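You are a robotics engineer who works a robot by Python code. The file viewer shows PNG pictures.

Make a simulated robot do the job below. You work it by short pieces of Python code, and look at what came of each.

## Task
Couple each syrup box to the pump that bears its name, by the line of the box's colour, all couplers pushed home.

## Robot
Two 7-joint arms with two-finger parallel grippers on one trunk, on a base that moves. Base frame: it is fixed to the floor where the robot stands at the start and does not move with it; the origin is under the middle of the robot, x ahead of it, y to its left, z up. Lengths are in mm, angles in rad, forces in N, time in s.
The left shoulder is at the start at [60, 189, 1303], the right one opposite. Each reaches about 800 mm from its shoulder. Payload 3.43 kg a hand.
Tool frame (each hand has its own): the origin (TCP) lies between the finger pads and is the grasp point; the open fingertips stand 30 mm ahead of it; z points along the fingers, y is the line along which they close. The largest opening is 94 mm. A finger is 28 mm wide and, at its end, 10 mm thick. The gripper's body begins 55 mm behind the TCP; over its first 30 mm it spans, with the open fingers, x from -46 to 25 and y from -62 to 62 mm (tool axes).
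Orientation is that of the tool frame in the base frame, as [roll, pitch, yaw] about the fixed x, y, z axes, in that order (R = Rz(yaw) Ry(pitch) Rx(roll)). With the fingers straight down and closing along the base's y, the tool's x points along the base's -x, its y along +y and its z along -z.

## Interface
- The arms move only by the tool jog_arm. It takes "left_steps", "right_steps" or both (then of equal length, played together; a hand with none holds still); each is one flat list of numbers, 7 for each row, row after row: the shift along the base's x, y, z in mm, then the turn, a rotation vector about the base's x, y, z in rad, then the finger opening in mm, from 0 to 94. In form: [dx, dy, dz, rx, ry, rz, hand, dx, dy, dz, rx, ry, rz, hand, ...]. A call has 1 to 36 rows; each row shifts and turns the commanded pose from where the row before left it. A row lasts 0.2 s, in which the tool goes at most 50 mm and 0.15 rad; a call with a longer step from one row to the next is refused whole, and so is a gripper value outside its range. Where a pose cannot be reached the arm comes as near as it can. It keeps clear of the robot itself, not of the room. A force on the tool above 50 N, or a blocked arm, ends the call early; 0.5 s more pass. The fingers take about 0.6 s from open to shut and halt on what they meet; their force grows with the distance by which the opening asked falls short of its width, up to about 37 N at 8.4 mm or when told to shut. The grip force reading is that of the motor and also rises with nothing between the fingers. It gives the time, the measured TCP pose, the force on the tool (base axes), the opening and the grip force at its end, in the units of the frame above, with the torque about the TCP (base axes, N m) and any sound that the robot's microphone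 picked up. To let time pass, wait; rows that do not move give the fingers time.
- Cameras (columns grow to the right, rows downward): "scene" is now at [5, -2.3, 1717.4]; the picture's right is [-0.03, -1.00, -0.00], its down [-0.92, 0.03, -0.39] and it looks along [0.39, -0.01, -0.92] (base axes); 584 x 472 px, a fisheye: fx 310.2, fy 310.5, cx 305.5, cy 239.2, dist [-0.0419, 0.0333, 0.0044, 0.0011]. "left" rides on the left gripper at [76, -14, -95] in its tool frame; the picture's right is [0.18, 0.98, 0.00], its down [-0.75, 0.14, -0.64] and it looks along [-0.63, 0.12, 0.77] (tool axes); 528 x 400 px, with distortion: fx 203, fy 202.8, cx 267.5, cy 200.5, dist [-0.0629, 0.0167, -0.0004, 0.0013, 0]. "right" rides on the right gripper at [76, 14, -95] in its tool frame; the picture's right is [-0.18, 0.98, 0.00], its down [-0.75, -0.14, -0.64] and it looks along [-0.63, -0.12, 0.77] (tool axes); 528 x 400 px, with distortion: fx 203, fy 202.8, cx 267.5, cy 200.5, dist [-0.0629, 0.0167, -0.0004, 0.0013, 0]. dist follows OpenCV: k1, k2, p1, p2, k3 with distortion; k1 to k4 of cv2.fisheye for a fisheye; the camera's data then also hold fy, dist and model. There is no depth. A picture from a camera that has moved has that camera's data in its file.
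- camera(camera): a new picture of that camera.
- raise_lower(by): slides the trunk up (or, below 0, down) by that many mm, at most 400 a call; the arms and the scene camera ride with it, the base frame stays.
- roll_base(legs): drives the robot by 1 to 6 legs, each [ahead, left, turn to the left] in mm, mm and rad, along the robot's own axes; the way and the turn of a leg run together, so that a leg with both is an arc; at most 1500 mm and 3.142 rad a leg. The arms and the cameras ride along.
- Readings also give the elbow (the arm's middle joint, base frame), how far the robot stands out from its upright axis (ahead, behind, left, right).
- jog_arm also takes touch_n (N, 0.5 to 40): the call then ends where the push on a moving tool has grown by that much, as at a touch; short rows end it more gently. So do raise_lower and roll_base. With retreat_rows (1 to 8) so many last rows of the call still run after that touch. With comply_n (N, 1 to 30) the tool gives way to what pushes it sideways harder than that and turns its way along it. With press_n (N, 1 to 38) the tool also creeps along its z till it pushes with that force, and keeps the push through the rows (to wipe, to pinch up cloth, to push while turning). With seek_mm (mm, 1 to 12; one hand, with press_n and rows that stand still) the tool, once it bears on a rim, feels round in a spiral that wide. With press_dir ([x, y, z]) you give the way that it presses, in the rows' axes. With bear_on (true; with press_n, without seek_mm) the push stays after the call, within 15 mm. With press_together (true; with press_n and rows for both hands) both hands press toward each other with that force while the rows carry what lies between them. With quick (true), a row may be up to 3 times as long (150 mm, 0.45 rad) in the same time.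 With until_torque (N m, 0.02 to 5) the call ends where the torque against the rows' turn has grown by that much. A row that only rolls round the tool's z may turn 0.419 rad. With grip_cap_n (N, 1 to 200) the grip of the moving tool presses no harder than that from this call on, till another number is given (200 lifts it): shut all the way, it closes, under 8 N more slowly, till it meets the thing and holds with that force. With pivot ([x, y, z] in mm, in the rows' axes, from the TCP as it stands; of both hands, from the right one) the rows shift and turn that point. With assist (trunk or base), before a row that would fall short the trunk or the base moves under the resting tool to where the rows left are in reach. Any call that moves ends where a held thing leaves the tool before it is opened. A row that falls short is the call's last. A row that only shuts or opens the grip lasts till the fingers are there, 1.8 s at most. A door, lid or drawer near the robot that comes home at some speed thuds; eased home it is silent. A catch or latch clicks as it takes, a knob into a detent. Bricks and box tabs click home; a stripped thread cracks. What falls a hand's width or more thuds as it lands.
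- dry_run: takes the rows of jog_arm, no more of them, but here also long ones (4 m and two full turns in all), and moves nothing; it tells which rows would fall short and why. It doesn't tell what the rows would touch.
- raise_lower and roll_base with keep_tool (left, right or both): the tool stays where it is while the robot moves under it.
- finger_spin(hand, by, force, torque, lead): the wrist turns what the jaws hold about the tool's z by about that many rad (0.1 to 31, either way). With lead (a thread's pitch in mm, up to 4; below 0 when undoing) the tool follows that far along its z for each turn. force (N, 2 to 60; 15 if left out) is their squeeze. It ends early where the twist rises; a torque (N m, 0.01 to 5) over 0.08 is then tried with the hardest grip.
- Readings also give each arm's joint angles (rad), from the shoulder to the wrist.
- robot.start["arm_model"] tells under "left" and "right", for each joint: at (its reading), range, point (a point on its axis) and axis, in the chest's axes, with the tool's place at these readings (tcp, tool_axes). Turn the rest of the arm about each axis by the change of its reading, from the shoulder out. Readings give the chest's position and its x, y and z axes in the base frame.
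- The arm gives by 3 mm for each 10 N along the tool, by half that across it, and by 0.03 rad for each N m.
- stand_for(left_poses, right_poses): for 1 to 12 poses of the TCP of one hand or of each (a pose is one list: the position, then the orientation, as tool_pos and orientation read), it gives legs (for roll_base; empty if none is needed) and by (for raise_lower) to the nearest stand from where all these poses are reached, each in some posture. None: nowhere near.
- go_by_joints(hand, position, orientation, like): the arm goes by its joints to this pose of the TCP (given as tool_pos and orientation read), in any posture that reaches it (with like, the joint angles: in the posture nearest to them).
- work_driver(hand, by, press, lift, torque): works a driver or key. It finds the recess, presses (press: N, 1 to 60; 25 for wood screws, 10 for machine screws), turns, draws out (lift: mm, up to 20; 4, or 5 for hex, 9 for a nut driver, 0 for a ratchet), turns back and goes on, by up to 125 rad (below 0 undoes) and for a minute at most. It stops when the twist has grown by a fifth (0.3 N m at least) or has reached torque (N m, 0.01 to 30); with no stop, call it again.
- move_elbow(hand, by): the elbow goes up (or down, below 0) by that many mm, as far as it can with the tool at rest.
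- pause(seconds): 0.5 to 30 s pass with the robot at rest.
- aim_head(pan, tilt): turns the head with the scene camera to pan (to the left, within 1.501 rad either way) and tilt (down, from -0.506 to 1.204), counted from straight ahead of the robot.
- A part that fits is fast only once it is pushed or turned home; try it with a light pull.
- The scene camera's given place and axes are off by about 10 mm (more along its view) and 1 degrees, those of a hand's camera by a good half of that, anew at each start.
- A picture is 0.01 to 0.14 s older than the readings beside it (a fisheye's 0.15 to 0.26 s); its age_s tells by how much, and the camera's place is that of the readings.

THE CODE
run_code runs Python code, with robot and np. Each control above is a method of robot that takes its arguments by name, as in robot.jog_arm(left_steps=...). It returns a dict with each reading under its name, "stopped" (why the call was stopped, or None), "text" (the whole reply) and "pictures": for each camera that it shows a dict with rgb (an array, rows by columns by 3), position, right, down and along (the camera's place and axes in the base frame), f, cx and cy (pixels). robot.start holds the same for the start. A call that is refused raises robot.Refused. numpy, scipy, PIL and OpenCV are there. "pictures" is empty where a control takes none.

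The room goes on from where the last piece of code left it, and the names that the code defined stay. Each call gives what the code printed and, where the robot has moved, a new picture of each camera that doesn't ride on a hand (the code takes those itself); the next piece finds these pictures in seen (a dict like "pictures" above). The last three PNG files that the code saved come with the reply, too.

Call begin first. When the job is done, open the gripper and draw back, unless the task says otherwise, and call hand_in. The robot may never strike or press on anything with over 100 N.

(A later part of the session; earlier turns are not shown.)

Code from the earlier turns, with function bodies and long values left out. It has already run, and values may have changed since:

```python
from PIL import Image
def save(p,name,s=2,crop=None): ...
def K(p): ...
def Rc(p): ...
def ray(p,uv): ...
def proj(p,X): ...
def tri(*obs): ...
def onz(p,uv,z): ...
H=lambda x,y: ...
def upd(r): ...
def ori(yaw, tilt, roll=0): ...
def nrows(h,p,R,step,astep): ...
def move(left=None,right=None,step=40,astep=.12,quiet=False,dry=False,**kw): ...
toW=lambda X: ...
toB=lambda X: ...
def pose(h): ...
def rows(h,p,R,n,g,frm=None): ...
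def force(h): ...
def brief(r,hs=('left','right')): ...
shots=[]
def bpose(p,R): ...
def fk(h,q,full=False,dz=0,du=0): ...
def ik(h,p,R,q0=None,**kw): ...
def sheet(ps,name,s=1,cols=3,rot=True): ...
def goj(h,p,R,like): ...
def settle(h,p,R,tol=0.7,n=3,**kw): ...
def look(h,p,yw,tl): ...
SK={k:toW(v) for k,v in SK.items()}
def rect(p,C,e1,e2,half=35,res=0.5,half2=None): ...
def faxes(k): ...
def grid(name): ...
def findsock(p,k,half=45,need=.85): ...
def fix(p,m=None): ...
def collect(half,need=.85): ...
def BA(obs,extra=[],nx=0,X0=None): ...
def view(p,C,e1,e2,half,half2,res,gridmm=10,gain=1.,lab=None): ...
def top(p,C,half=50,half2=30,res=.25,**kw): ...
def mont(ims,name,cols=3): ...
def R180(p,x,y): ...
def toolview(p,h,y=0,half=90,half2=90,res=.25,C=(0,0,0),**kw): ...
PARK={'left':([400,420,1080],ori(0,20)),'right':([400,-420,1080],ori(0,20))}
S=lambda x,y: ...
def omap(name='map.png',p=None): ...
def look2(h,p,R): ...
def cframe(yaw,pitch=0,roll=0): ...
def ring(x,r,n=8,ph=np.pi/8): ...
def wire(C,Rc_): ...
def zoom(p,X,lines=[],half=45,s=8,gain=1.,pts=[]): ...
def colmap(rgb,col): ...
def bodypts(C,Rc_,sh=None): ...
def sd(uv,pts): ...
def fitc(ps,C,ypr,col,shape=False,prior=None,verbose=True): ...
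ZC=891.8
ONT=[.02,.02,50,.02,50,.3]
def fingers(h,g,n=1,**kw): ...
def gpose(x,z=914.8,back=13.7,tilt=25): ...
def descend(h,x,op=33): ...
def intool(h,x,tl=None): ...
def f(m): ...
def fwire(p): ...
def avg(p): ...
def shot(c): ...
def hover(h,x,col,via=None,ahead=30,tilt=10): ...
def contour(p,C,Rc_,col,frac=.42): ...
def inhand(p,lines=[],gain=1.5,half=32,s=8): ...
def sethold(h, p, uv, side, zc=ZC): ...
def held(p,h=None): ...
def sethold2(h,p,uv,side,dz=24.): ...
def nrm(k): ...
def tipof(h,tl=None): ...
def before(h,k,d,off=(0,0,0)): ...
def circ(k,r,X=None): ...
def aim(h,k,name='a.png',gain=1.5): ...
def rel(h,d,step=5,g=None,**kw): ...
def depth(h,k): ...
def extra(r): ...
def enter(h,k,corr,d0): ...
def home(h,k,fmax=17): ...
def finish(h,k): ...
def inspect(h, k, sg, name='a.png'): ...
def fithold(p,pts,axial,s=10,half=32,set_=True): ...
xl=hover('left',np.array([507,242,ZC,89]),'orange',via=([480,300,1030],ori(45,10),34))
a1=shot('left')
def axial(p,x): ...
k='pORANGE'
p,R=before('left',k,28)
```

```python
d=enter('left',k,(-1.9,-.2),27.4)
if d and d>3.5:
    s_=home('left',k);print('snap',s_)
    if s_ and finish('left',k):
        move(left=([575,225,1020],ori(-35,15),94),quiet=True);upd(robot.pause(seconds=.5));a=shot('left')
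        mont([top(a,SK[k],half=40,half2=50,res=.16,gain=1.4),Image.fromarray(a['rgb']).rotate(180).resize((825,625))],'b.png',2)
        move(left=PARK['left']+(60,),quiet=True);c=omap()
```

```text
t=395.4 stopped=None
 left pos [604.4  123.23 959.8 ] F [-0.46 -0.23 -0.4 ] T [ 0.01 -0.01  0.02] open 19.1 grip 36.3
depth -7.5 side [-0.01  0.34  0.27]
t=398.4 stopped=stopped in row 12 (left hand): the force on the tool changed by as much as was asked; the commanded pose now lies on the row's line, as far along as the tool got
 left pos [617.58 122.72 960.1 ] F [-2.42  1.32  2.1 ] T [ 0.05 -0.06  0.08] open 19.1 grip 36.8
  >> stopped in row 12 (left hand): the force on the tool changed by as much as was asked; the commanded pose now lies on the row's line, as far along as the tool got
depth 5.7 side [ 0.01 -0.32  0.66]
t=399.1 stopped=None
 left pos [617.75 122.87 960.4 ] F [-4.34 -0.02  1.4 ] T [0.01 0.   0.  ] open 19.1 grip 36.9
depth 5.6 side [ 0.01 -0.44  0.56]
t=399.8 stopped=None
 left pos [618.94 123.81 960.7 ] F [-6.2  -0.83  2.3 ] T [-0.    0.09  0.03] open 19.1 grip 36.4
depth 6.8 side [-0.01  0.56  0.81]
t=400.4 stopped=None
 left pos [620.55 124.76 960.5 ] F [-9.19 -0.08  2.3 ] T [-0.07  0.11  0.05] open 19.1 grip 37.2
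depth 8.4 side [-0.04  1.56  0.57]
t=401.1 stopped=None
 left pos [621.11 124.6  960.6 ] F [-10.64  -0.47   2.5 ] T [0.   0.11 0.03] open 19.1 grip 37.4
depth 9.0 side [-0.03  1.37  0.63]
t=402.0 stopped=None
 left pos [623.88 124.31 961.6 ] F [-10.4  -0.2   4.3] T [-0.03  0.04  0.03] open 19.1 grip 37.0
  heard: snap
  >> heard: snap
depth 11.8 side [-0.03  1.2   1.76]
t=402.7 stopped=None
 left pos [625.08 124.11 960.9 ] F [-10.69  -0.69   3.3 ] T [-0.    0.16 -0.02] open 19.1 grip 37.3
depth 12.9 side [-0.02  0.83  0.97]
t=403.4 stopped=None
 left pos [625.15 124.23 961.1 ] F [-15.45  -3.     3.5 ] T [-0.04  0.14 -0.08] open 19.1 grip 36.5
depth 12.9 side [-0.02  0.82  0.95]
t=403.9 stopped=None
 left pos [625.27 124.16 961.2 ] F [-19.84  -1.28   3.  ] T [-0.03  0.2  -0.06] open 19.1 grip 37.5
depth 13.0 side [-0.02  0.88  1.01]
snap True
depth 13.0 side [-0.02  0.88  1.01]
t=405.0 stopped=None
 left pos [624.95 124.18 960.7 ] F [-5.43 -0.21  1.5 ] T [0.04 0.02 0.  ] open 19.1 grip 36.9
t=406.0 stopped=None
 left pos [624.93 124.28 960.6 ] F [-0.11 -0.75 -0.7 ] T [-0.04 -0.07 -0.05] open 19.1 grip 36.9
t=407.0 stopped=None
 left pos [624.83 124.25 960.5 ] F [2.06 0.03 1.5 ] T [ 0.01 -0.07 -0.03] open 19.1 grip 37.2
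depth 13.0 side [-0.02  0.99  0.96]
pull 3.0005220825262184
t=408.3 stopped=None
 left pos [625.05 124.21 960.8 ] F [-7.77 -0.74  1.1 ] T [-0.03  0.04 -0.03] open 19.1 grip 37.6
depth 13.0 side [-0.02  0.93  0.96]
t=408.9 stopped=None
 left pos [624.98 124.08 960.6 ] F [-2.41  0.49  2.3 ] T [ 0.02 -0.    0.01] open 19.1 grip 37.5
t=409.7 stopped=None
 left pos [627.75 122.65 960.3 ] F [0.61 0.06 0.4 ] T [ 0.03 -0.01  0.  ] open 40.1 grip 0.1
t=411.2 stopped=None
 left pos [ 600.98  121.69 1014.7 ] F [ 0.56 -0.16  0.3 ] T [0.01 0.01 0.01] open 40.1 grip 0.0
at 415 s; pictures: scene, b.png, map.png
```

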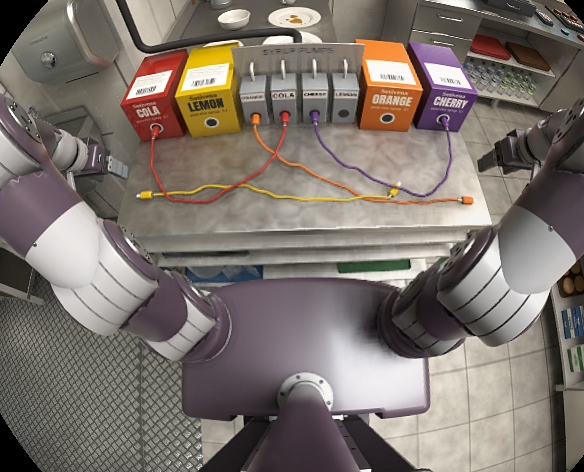

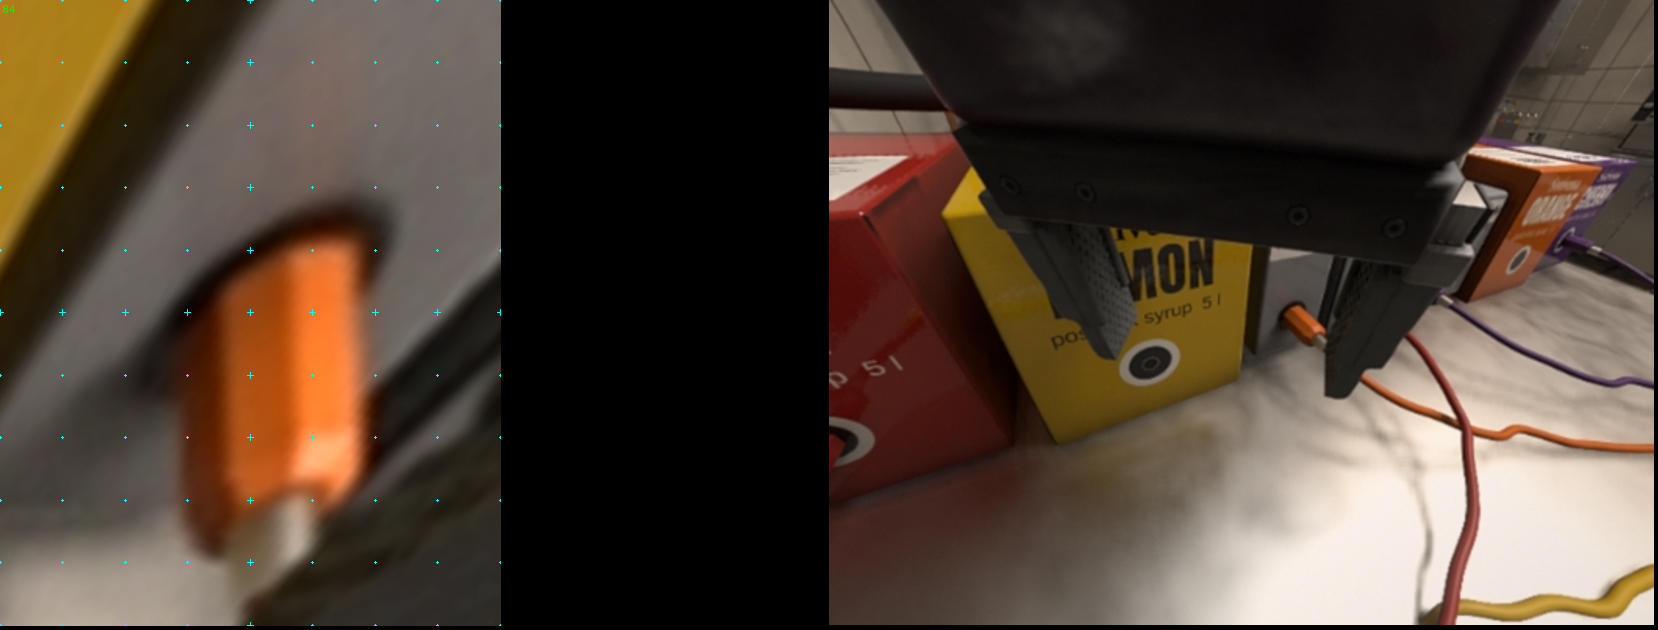

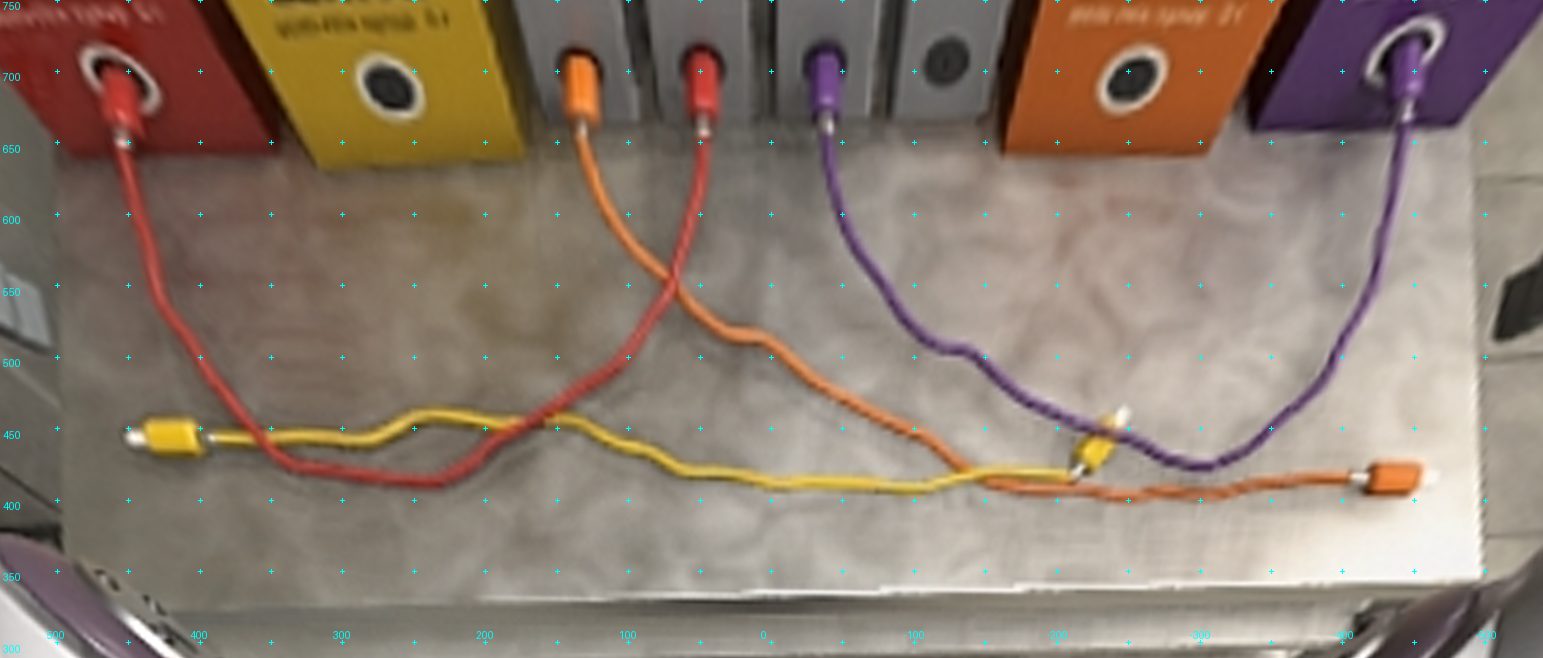

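```python
xl=hover('left',np.array([444,420,ZC,90]),'yellow',via=([430,440,1030],ori(45,10),34))
p,R=gpose(xl);move(left=(p+[0,0,40],R,33),dry=True)
```

```text
t=419.7 stopped=None
 left pos [445.21 451.51 969.5 ] F [ 0.79  0.52 -0.1 ] T [ 0.02 -0.03 -0.04] open 33.9 grip 0.0
  err left [ 1.21  1.51 -0.5 ] [0.37 0.26 0.14] q [0.576, 0.494, 0.243, 1.676, -0.253, 0.649, 1.189]
yellow [443.48 416.99 891.8   90.43   0.    -4.95  16.    10.7    3.5    7.3 ] res [(86, 0.11)]
every row is in reach
at 420 s; pictures: scene, a.png
```

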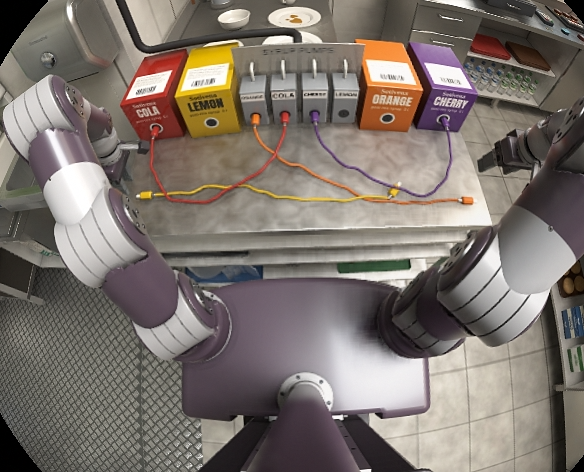

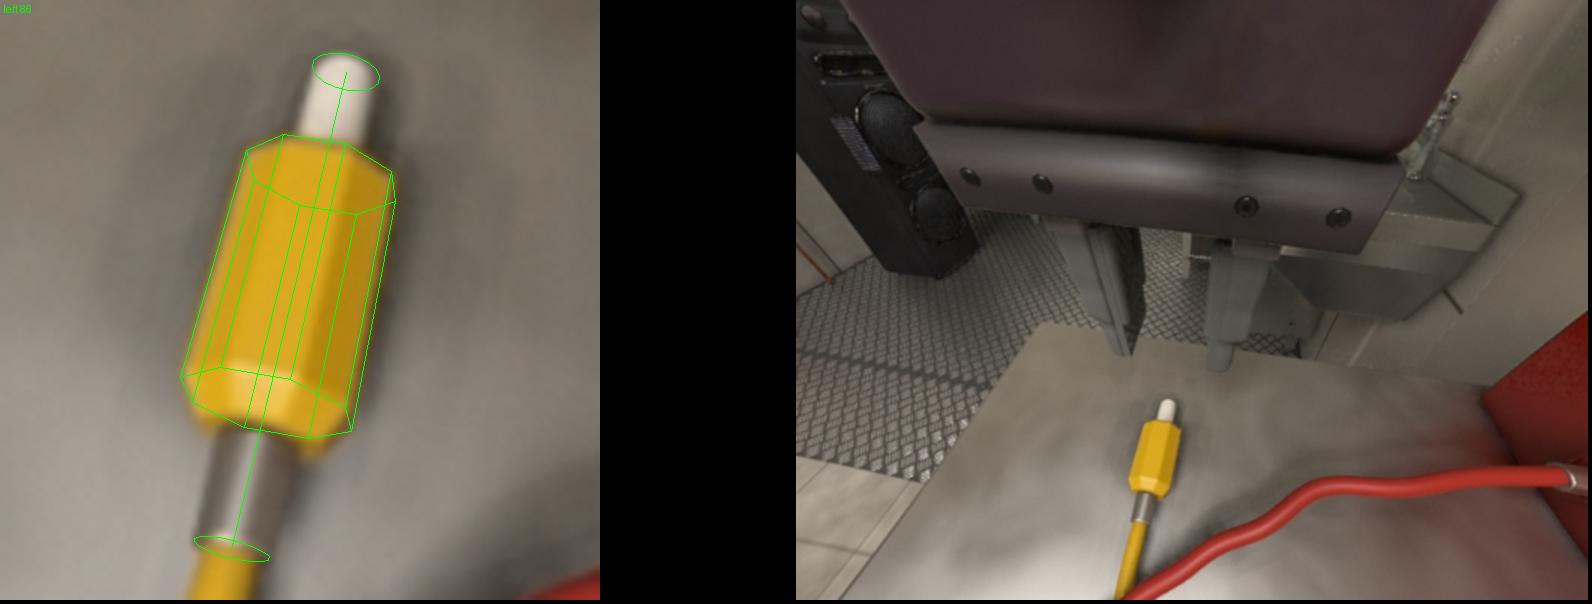

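```python
move(left=(p+[0,0,45],R,33),quiet=True)
a0=descend('left',xl)
fingers('left',0);a1=shot('left')
print('axial',axial(a1,xl),a1['tool'][0])
mont([inhand(a1,gain=1.3,s=10),Image.fromarray(a1['rgb']).rotate(180).resize((845,640))],'a.png',2)
```

```text
t=425.8 stopped=None
 left pos [444.83 403.48 913.  ] F [-0.19 -0.46 -0.5 ] T [-0.01 -0.03  0.04] open 33.9 grip 0.1
  err left [ 1.24  0.19 -1.8 ] [ 0.04  0.08 -0.01] q [0.354, 0.433, 0.513, 1.728, -0.958, 0.506, 2.075]
t=427.0 stopped=None
 left pos [443.59 402.32 916.9 ] F [ 0.6   0.47 -0.2 ] T [ 0.01 -0.03 -0.02] open 19.5 grip 37.0
axial 14.394580809163436 [443.4  402.59 915.99]
at 427 s; pictures: scene, a.png
```

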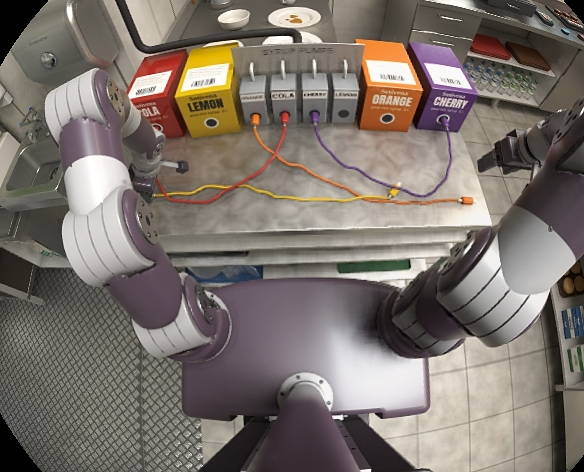

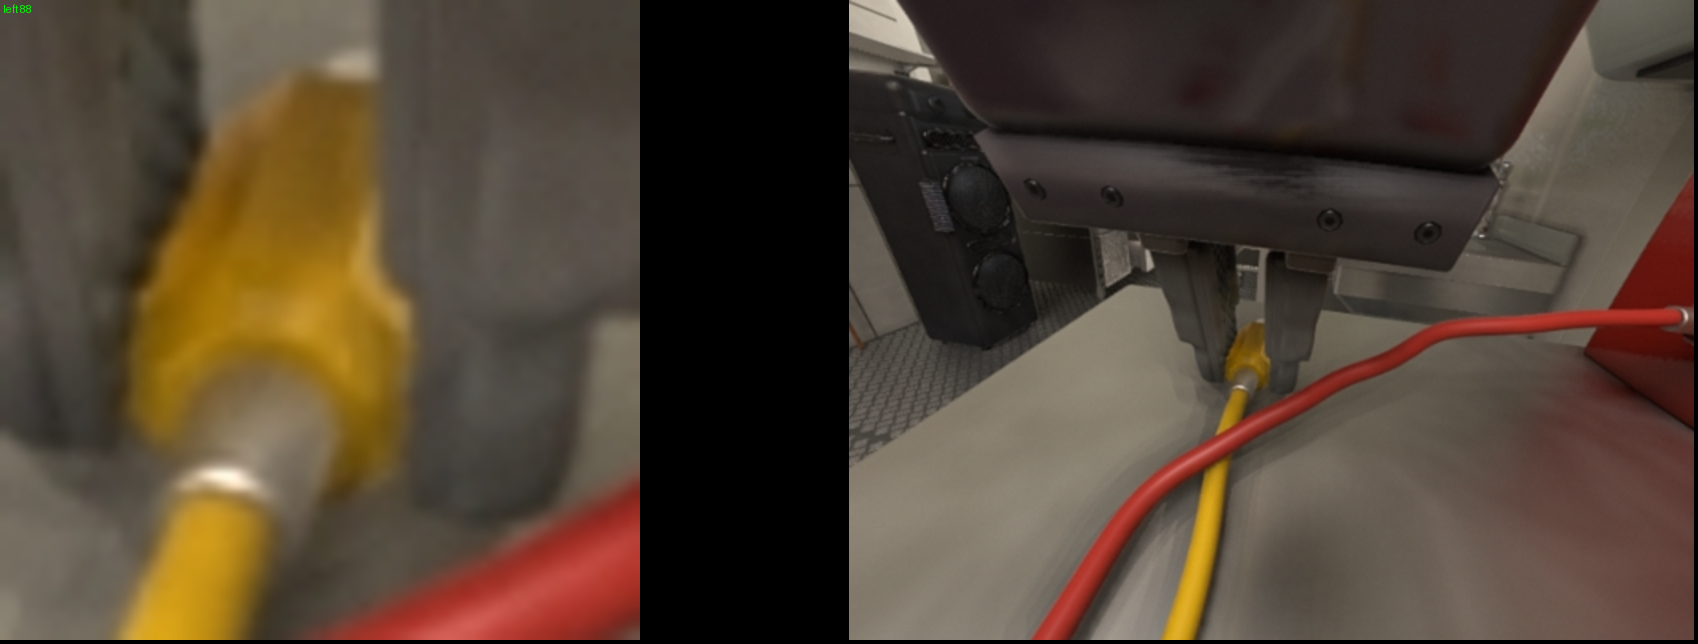

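```python
fithold(a1,{'fl':(298,71),'j':(262,358),'rim':(217,467)},14.4)
move(left=([435,425,935],ori(90,25)),step=8,touch_n=5,quiet=True)
move(left=([405,490,945],ori(90,25)),step=8,touch_n=5)
c=omap('a.png')
```

```text
left 88 axial,side,up,pitch,yaw [ 14.37   1.93 -26.49   0.91   0.01] res [-0.18 -0.1   0.5   0.3  -0.32 -0.21 -0.02  0.02]
t=432.1 stopped=None
 left pos [402.03 487.88 945.5 ] F [-0.48 -0.54 -0.5 ] T [ 0.01 -0.05  0.01] open 19.5 grip 37.4
  err left [-2.97 -2.12  0.5 ] [-0.07 -0.29  0.41] q [0.614, 0.389, 0.443, 1.765, -0.922, 0.443, 1.784]
at 432 s; pictures: scene, a.png
```

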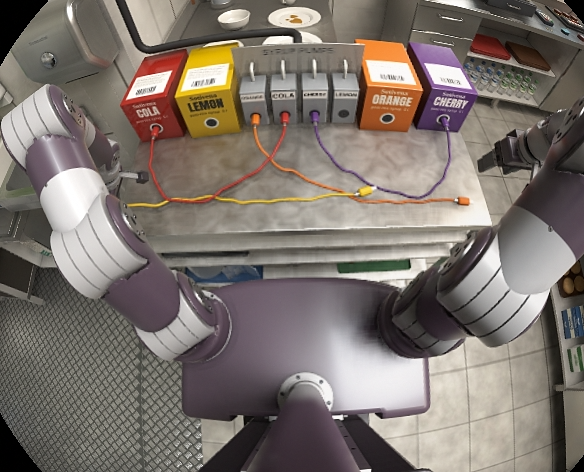

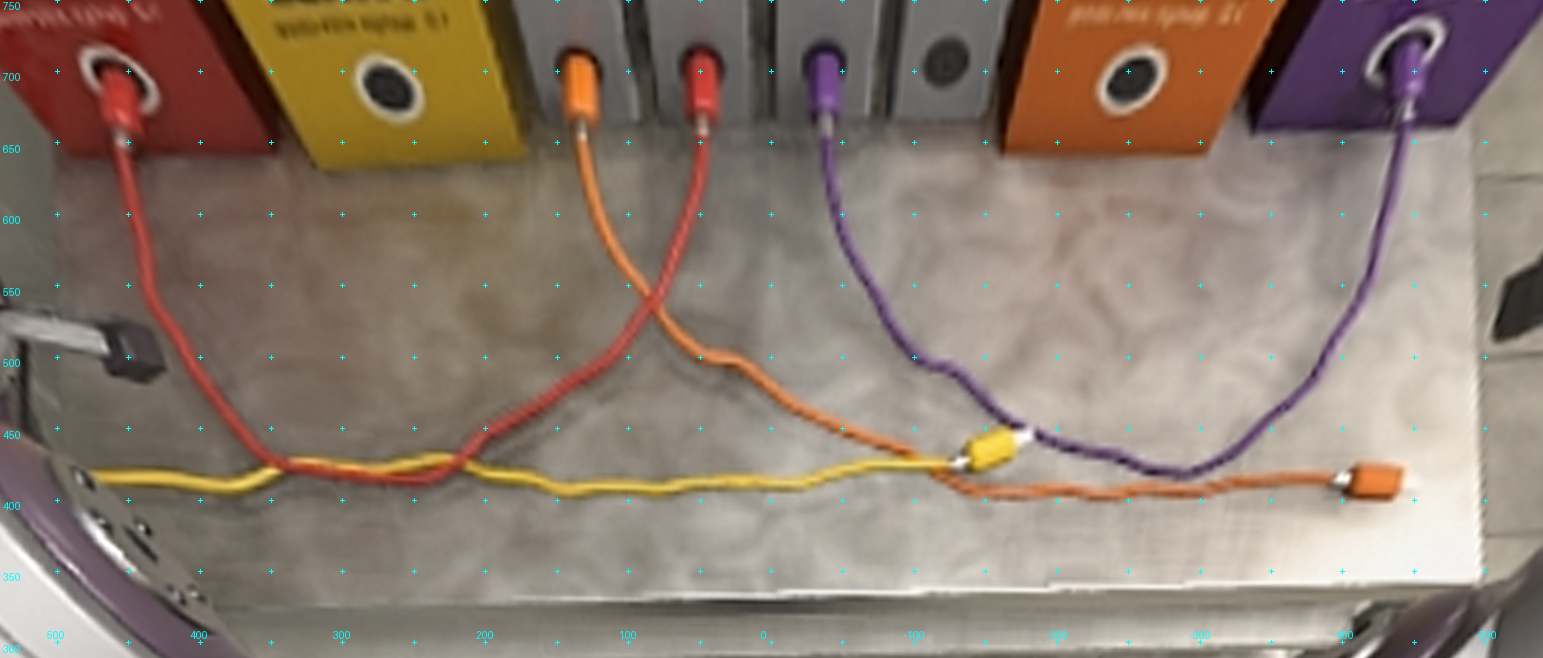

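```python
move(left=([365,585,955],ori(92,25)),step=8,touch_n=5)
c=omap('a.png')
```

```text
t=436.7 stopped=None
 left pos [365.69 587.57 953.1 ] F [ 0.   0.  -0.2] T [ 0.02 -0.    0.01] open 19.4 grip 36.9
  err left [ 0.69  2.57 -1.9 ] [ 0.1  -0.03 -0.03] q [0.857, 0.525, 0.312, 1.655, -0.766, 0.424, 1.412]
at 437 s; pictures: scene, a.png
```

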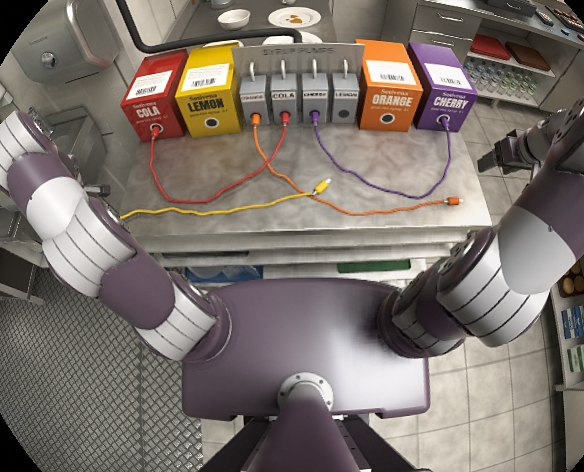

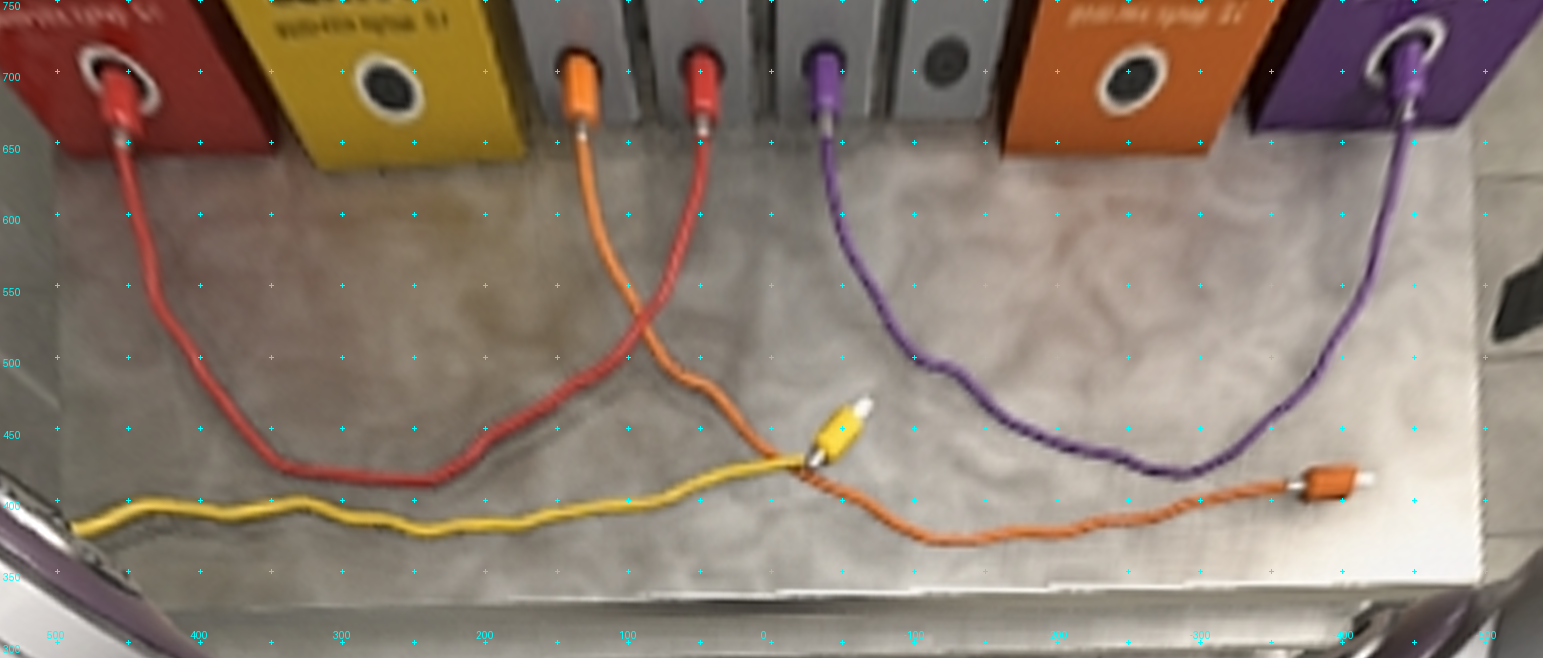

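```python
xr=hover('right',np.array([450,-47,ZC,-40]),'yellow',via=([440,-150,1040],ori(-25,12),34))
b2=shots[-1]
```

```text
t=440.2 stopped=None
 right pos [475.07 -61.75 966.7 ] F [-0.11  0.8  -0.4 ] T [-0.01  0.01  0.01] open 34.1 grip 0.1
  err right [ 2.09  4.54 -3.3 ] [0.32 0.07 0.17] q [-0.403, 0.25, 0.539, 1.656, -0.253, 0.63, 1.304]
yellow [450.73 -37.6  891.8  -40.26  -0.     4.53  16.    10.7    3.5    7.3 ] res [(91, 0.11)]
at 441 s; pictures: scene, a.png
```

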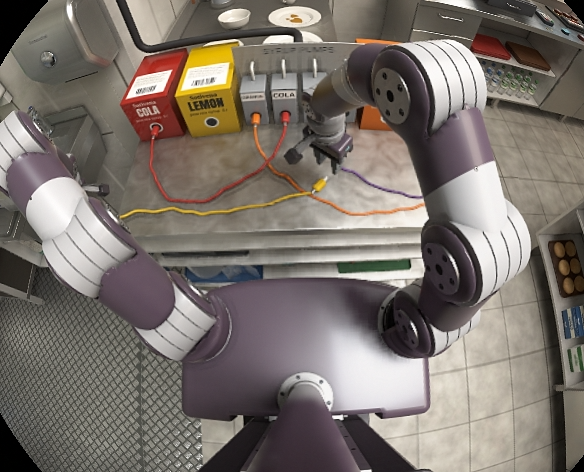

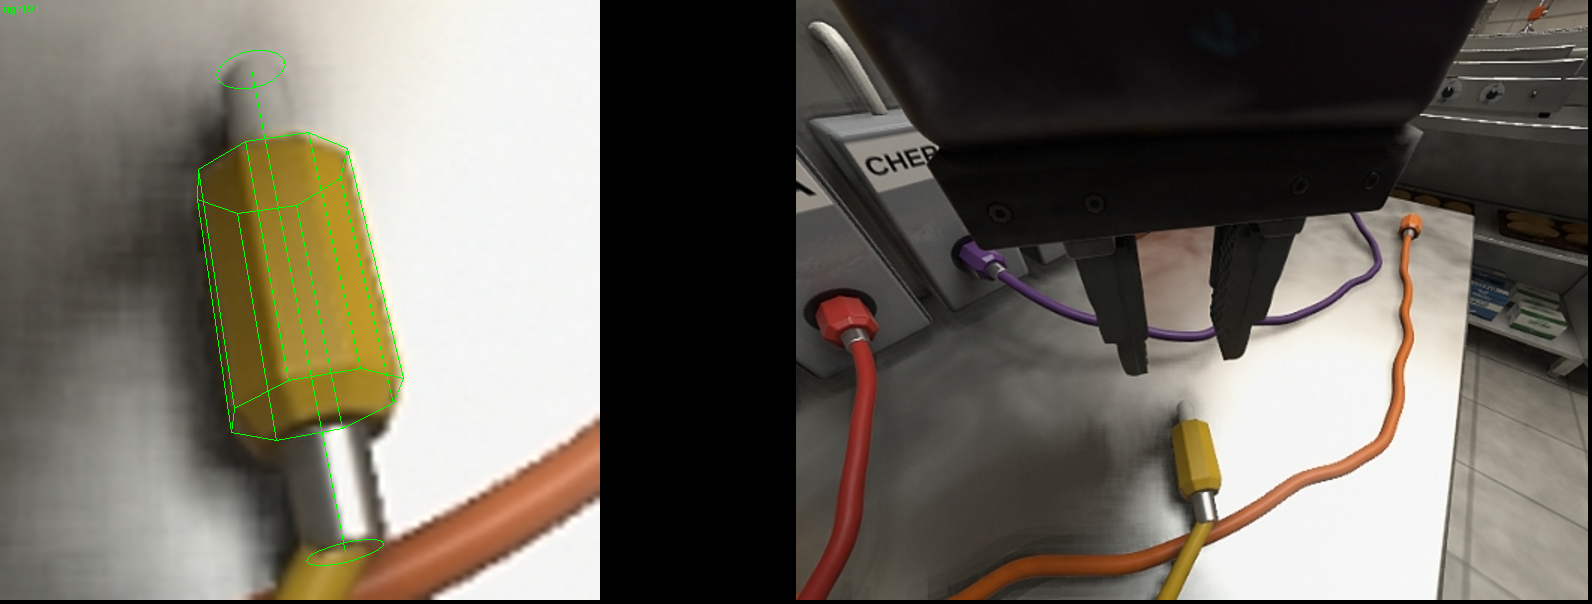

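```python
p,R=gpose(xr);move(right=(p+[0,0,45],R,33),quiet=True)
upd(robot.pause(seconds=.6));b=shot('right');x2=fitc([b],xr[:3],[xr[3],0,0],'yellow',prior=ONT)
if np.linalg.norm(x2[:2]-xr[:2])<4:
    b0=descend('right',xr)
    mont([inhand(b0,gain=1.3,s=10),Image.fromarray(b0['rgb']).rotate(180).resize((845,640))],'a.png',2)
```

```text
yellow [449.66 -37.93 891.8  -39.58   0.    -0.75  16.    10.7    3.5    7.3 ] res [(92, 0.12)]
t=446.7 stopped=None
 right pos [442.58 -29.35 914.2 ] F [-0.83  0.4  -0.1 ] T [ 0.01  0.01 -0.01] open 33.1 grip 0.0
  err right [ 2.3  -0.61 -0.6 ] [-0.1   0.33  0.26] q [-0.663, 0.227, 0.796, 1.623, -0.85, 0.581, 2.11]
at 447 s; pictures: scene, a.png
```

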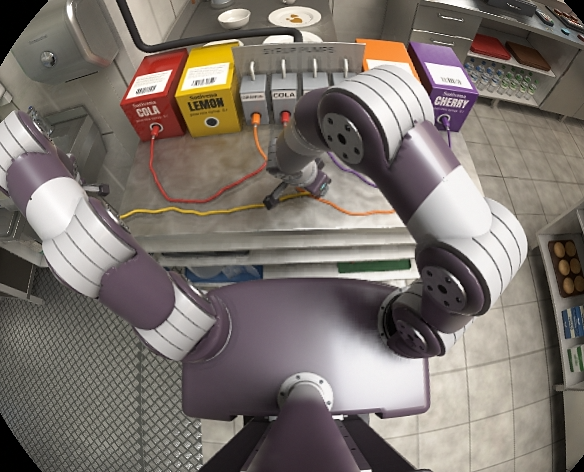

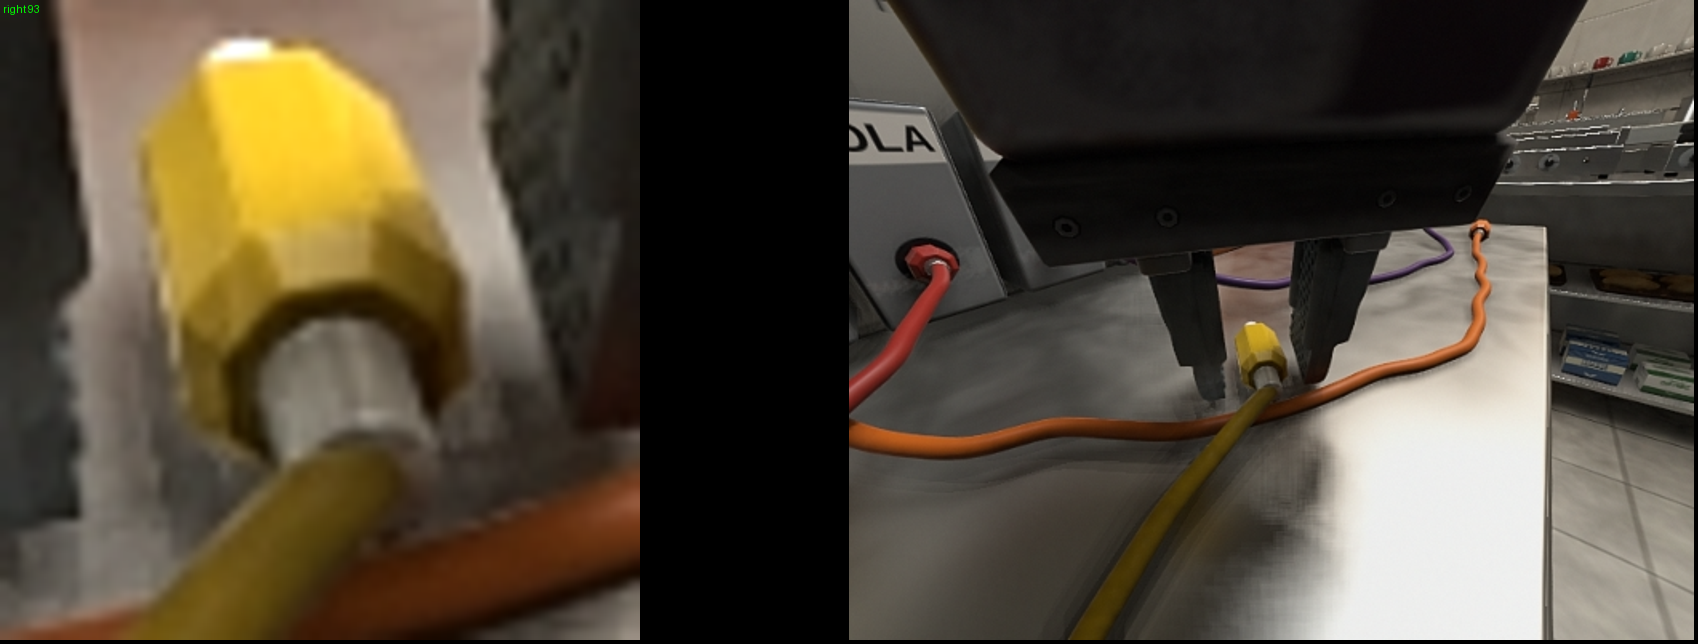

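```python
fingers('right',0);b1=shot('right');print('axial',axial(b1,xr),b1['tool'][0])
inhand(b1,gain=1.2,s=10).save('b.png')
move(left=([360,570,1000],ori(88,25)),right=([420,-30,990],ori(-55,25)),step=12,touch_n=6)
c=omap('a.png')
```

```text
t=447.8 stopped=None
 right pos [439.72 -29.5  916.  ] F [ 0.7   0.08 -0.1 ] T [ 0.    0.02 -0.01] open 19.4 grip 37.2
axial 14.856172992404948 [439.21 -28.21 915.45]
t=451.3 stopped=None
 left pos [ 357.97  570.39 1000.6 ] F [ 0.   0.  -1.3] T [ 0.01  0.02 -0.02] open 19.4 grip 37.4
 right pos [418.75 -27.76 990.3 ] F [-0.12  0.07 -0.9 ] T [-0.02  0.03 -0.03] open 19.4 grip 37.3
  err left [-2.03  0.39  0.6 ] [-0.12  0.35  0.07] q [0.85, 0.393, 0.26, 1.759, -0.642, 0.469, 1.223]
  err right [-1.25  2.24  0.3 ] [-0.15  0.25 -0.41] q [-0.71, 0.11, 0.665, 1.67, -0.595, 0.843, 2.115]
at 451 s; pictures: scene, b.png, a.png
```

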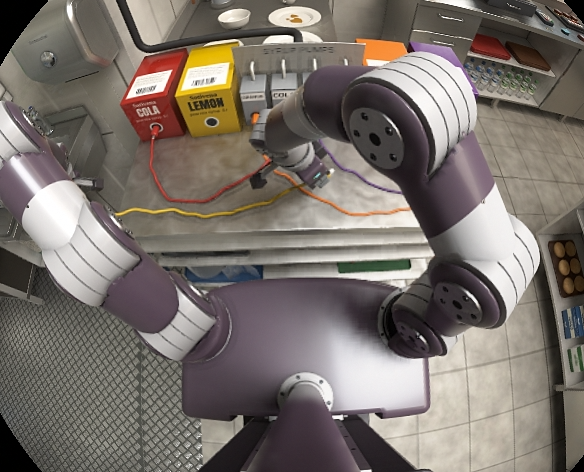

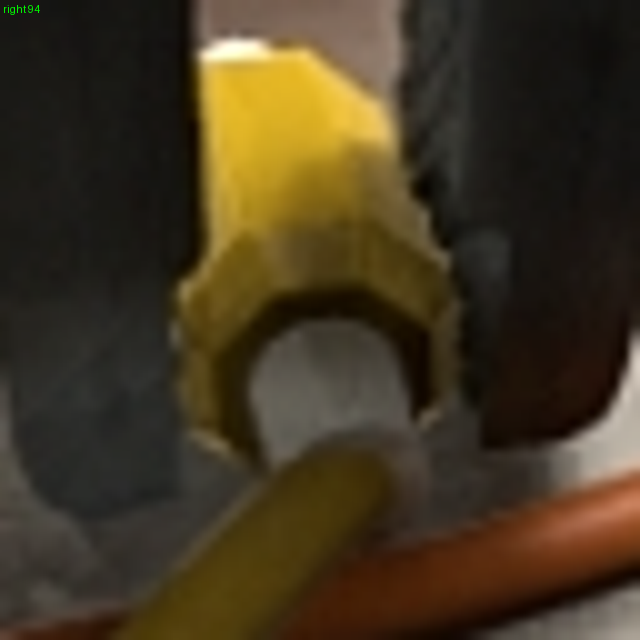

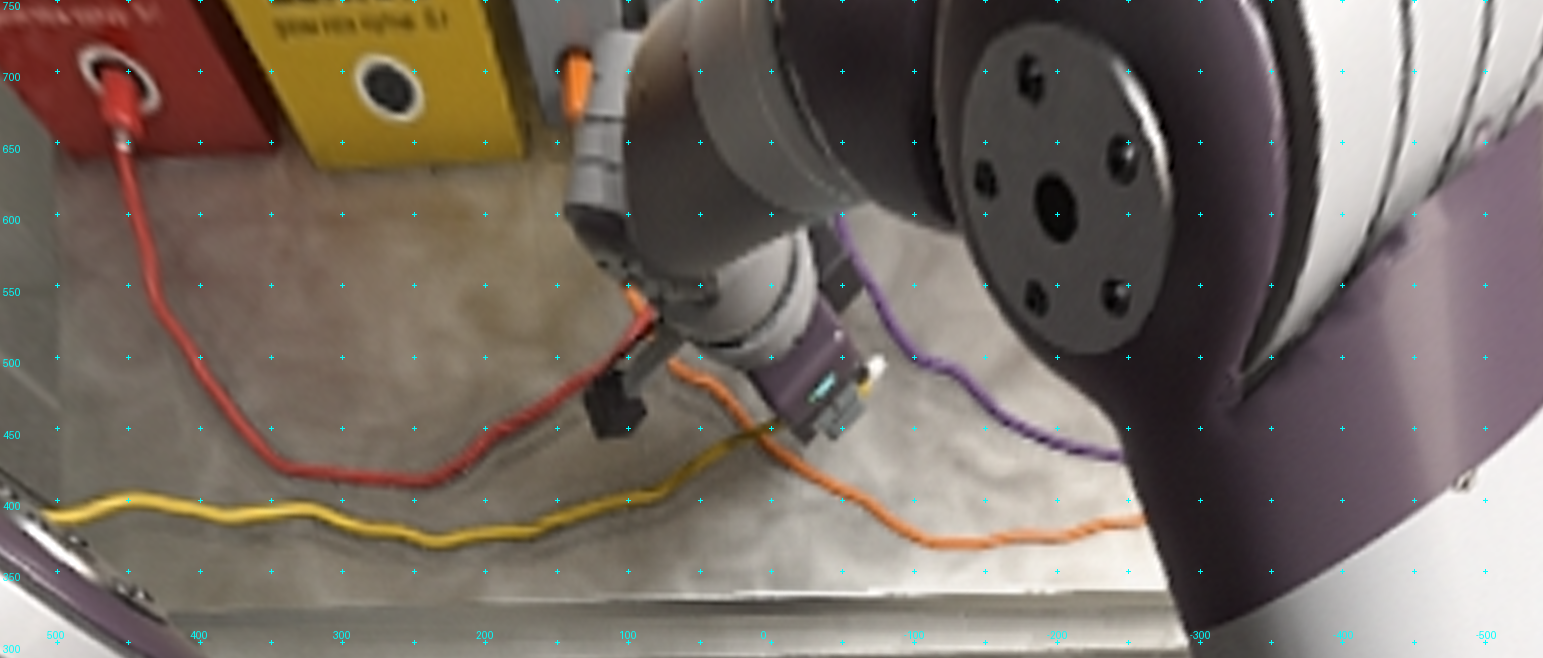

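```python
fithold(b1,{'fr':(304,48),'rl':(258,232),'rr':(370,220),'j':(328,319),'rim':(362,428)},14.6)
wp=[(([410,500,1090],ori(65,25)),([450,-70,1090],ori(-45,25))),
    (([490,360,1120],ori(30,25)),([510,-110,1120],ori(-22,25))),
    (([550,249,1090],ori(2.7,25)),([565,-114,1090],ori(1.4,25)))]
for l,r_ in wp:
    t=move(left=l,right=r_,step=20,astep=.08,dry=True)['text']
    if 'every row' not in t: break
    r=move(left=l,right=r_,step=20,astep=.08)
    if r['stopped']: break
a=shot('left');b=shot('right')
mont([inhand(a,wire(*held(a)),gain=1.3,s=10),inhand(b,wire(*held(b)),gain=1.3,s=10)],'a.png',2);c=omap()
```

```text
right 94 axial,side,up,pitch,yaw [ 14.59  -0.18 -24.15  -0.58   0.03] res [-0.23  0.63  1.39 -1.82 -1.15 -0.21  0.02  0.22 -0.06  1.18 -0.    0.04]
every row is in reach
t=454.0 stopped=None
 left pos [ 411.07  500.86 1090.7 ] F [ 0.01 -0.41 -0.7 ] T [-0.01  0.02  0.03] open 19.4 grip 37.0
 right pos [ 448.51  -71.97 1086.5 ] F [ 0.07  0.12 -1.  ] T [0.04 0.01 0.  ] open 19.4 grip 37.0
  err left [1.07 0.86 0.7 ] [ 0.07 -0.07  0.04] q [0.7, 0.218, 0.143, 1.848, -0.344, 0.555, 0.691]
  err right [-1.49 -1.97 -3.5 ] [-0.2   0.06  0.12] q [-0.555, -0.037, 0.51, 1.723, -0.546, 0.918, 1.676]
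every row is in reach
t=456.4 stopped=None
 left pos [ 491.44  359.34 1122.8 ] F [-0.22  0.04 -0.8 ] T [ 0.   -0.04  0.01] open 19.4 grip 37.0
 right pos [ 511.69 -108.77 1120.9 ] F [ 0.33  0.3  -0.5 ] T [ 0.02  0.01 -0.01] open 19.4 grip 37.0
  err left [ 1.44 -0.66  2.8 ] [-0.47 -0.18 -0.3 ] q [0.386, 0.122, 0.112, 1.873, -0.084, 0.604, 0.188]
  err right [1.69 1.23 0.9 ] [ 0.24 -0.32  0.23] q [-0.325, -0.007, 0.401, 1.667, -0.403, 0.775, 0.96]
every row is in reach
t=458.8 stopped=None
 left pos [ 548.78  248.5  1087.2 ] F [ 0.36 -1.35  0.  ] T [0.   0.   0.02] open 19.4 grip 36.5
 right pos [ 564.62 -113.53 1091.  ] F [-0.2   0.36  0.9 ] T [ 0.01  0.   -0.01] open 19.4 grip 36.9
  err left [-1.22 -0.5  -2.8 ] [0.08 0.14 0.39] q [0.147, 0.22, 0.152, 1.815, 0.082, 0.522, -0.162]
  err right [-0.38  0.47  1.  ] [-0.19  0.19 -0.16] q [-0.192, 0.148, 0.386, 1.585, -0.134, 0.597, 0.267]
at 459 s; pictures: scene, a.png, map.png
```

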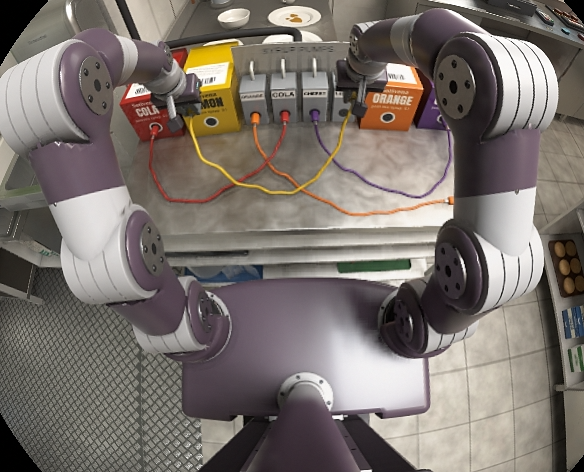

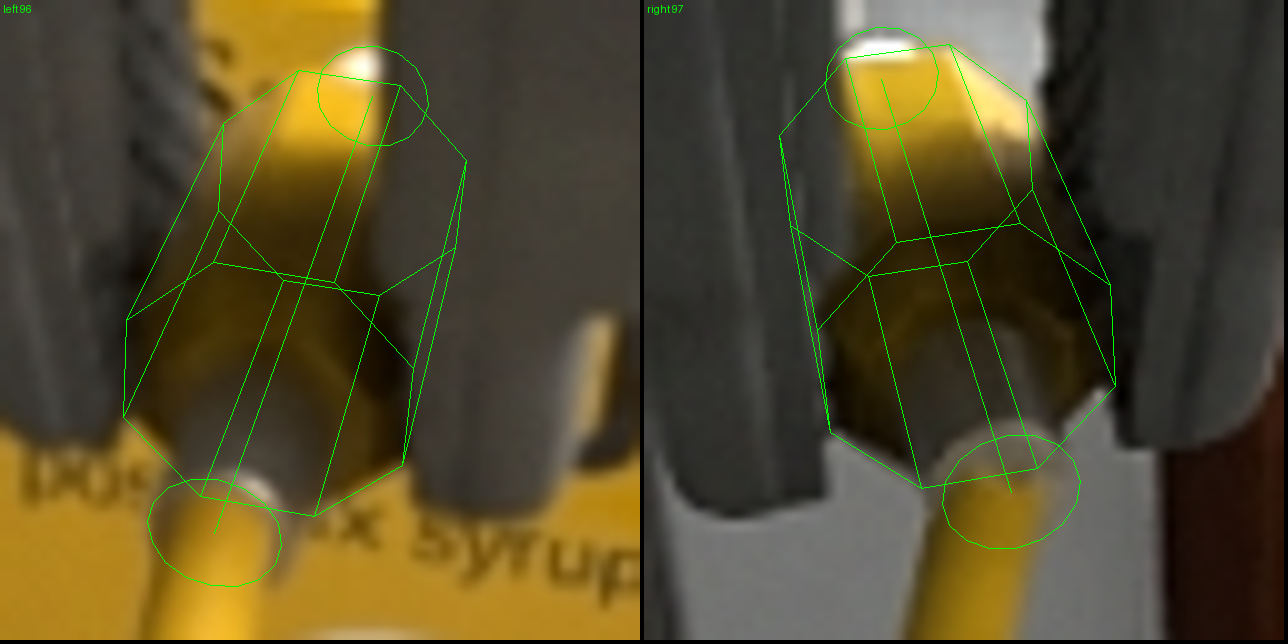

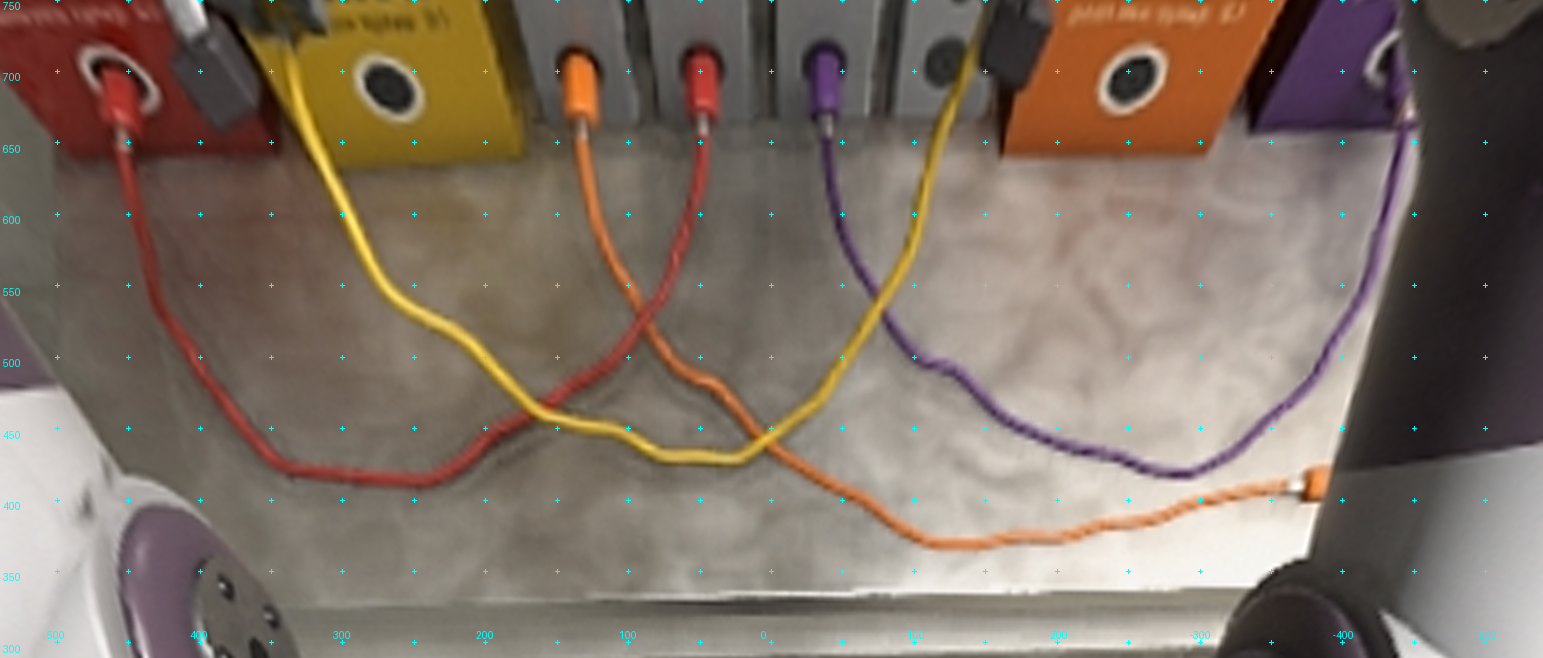

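```python
k='bLEMON';n=nrm(k)
p,R=before('left',k,28);print(p)
move(left=(p+[0,0,40],R),step=15,touch_n=6,quiet=True)
move(left=(p,R),step=15,touch_n=6)
a,Q=aim('left',k,gain=1.2)
```

```text
[570.61 244.01 961.84]
t=464.8 stopped=None
 left pos [569.07 242.34 963.3 ] F [-0.23  0.46 -0.4 ] T [-0.02 -0.03  0.02] open 19.4 grip 36.7
  err left [-1.54 -1.67  1.46] [-0.09  0.06 -0.25] q [0.124, 0.445, 0.3, 1.768, 0.154, 0.215, -0.229]
dist 29.711937505026103 aim point - socket [ 0.09 -1.82  0.63]
at 465 s; pictures: scene, a.png
```

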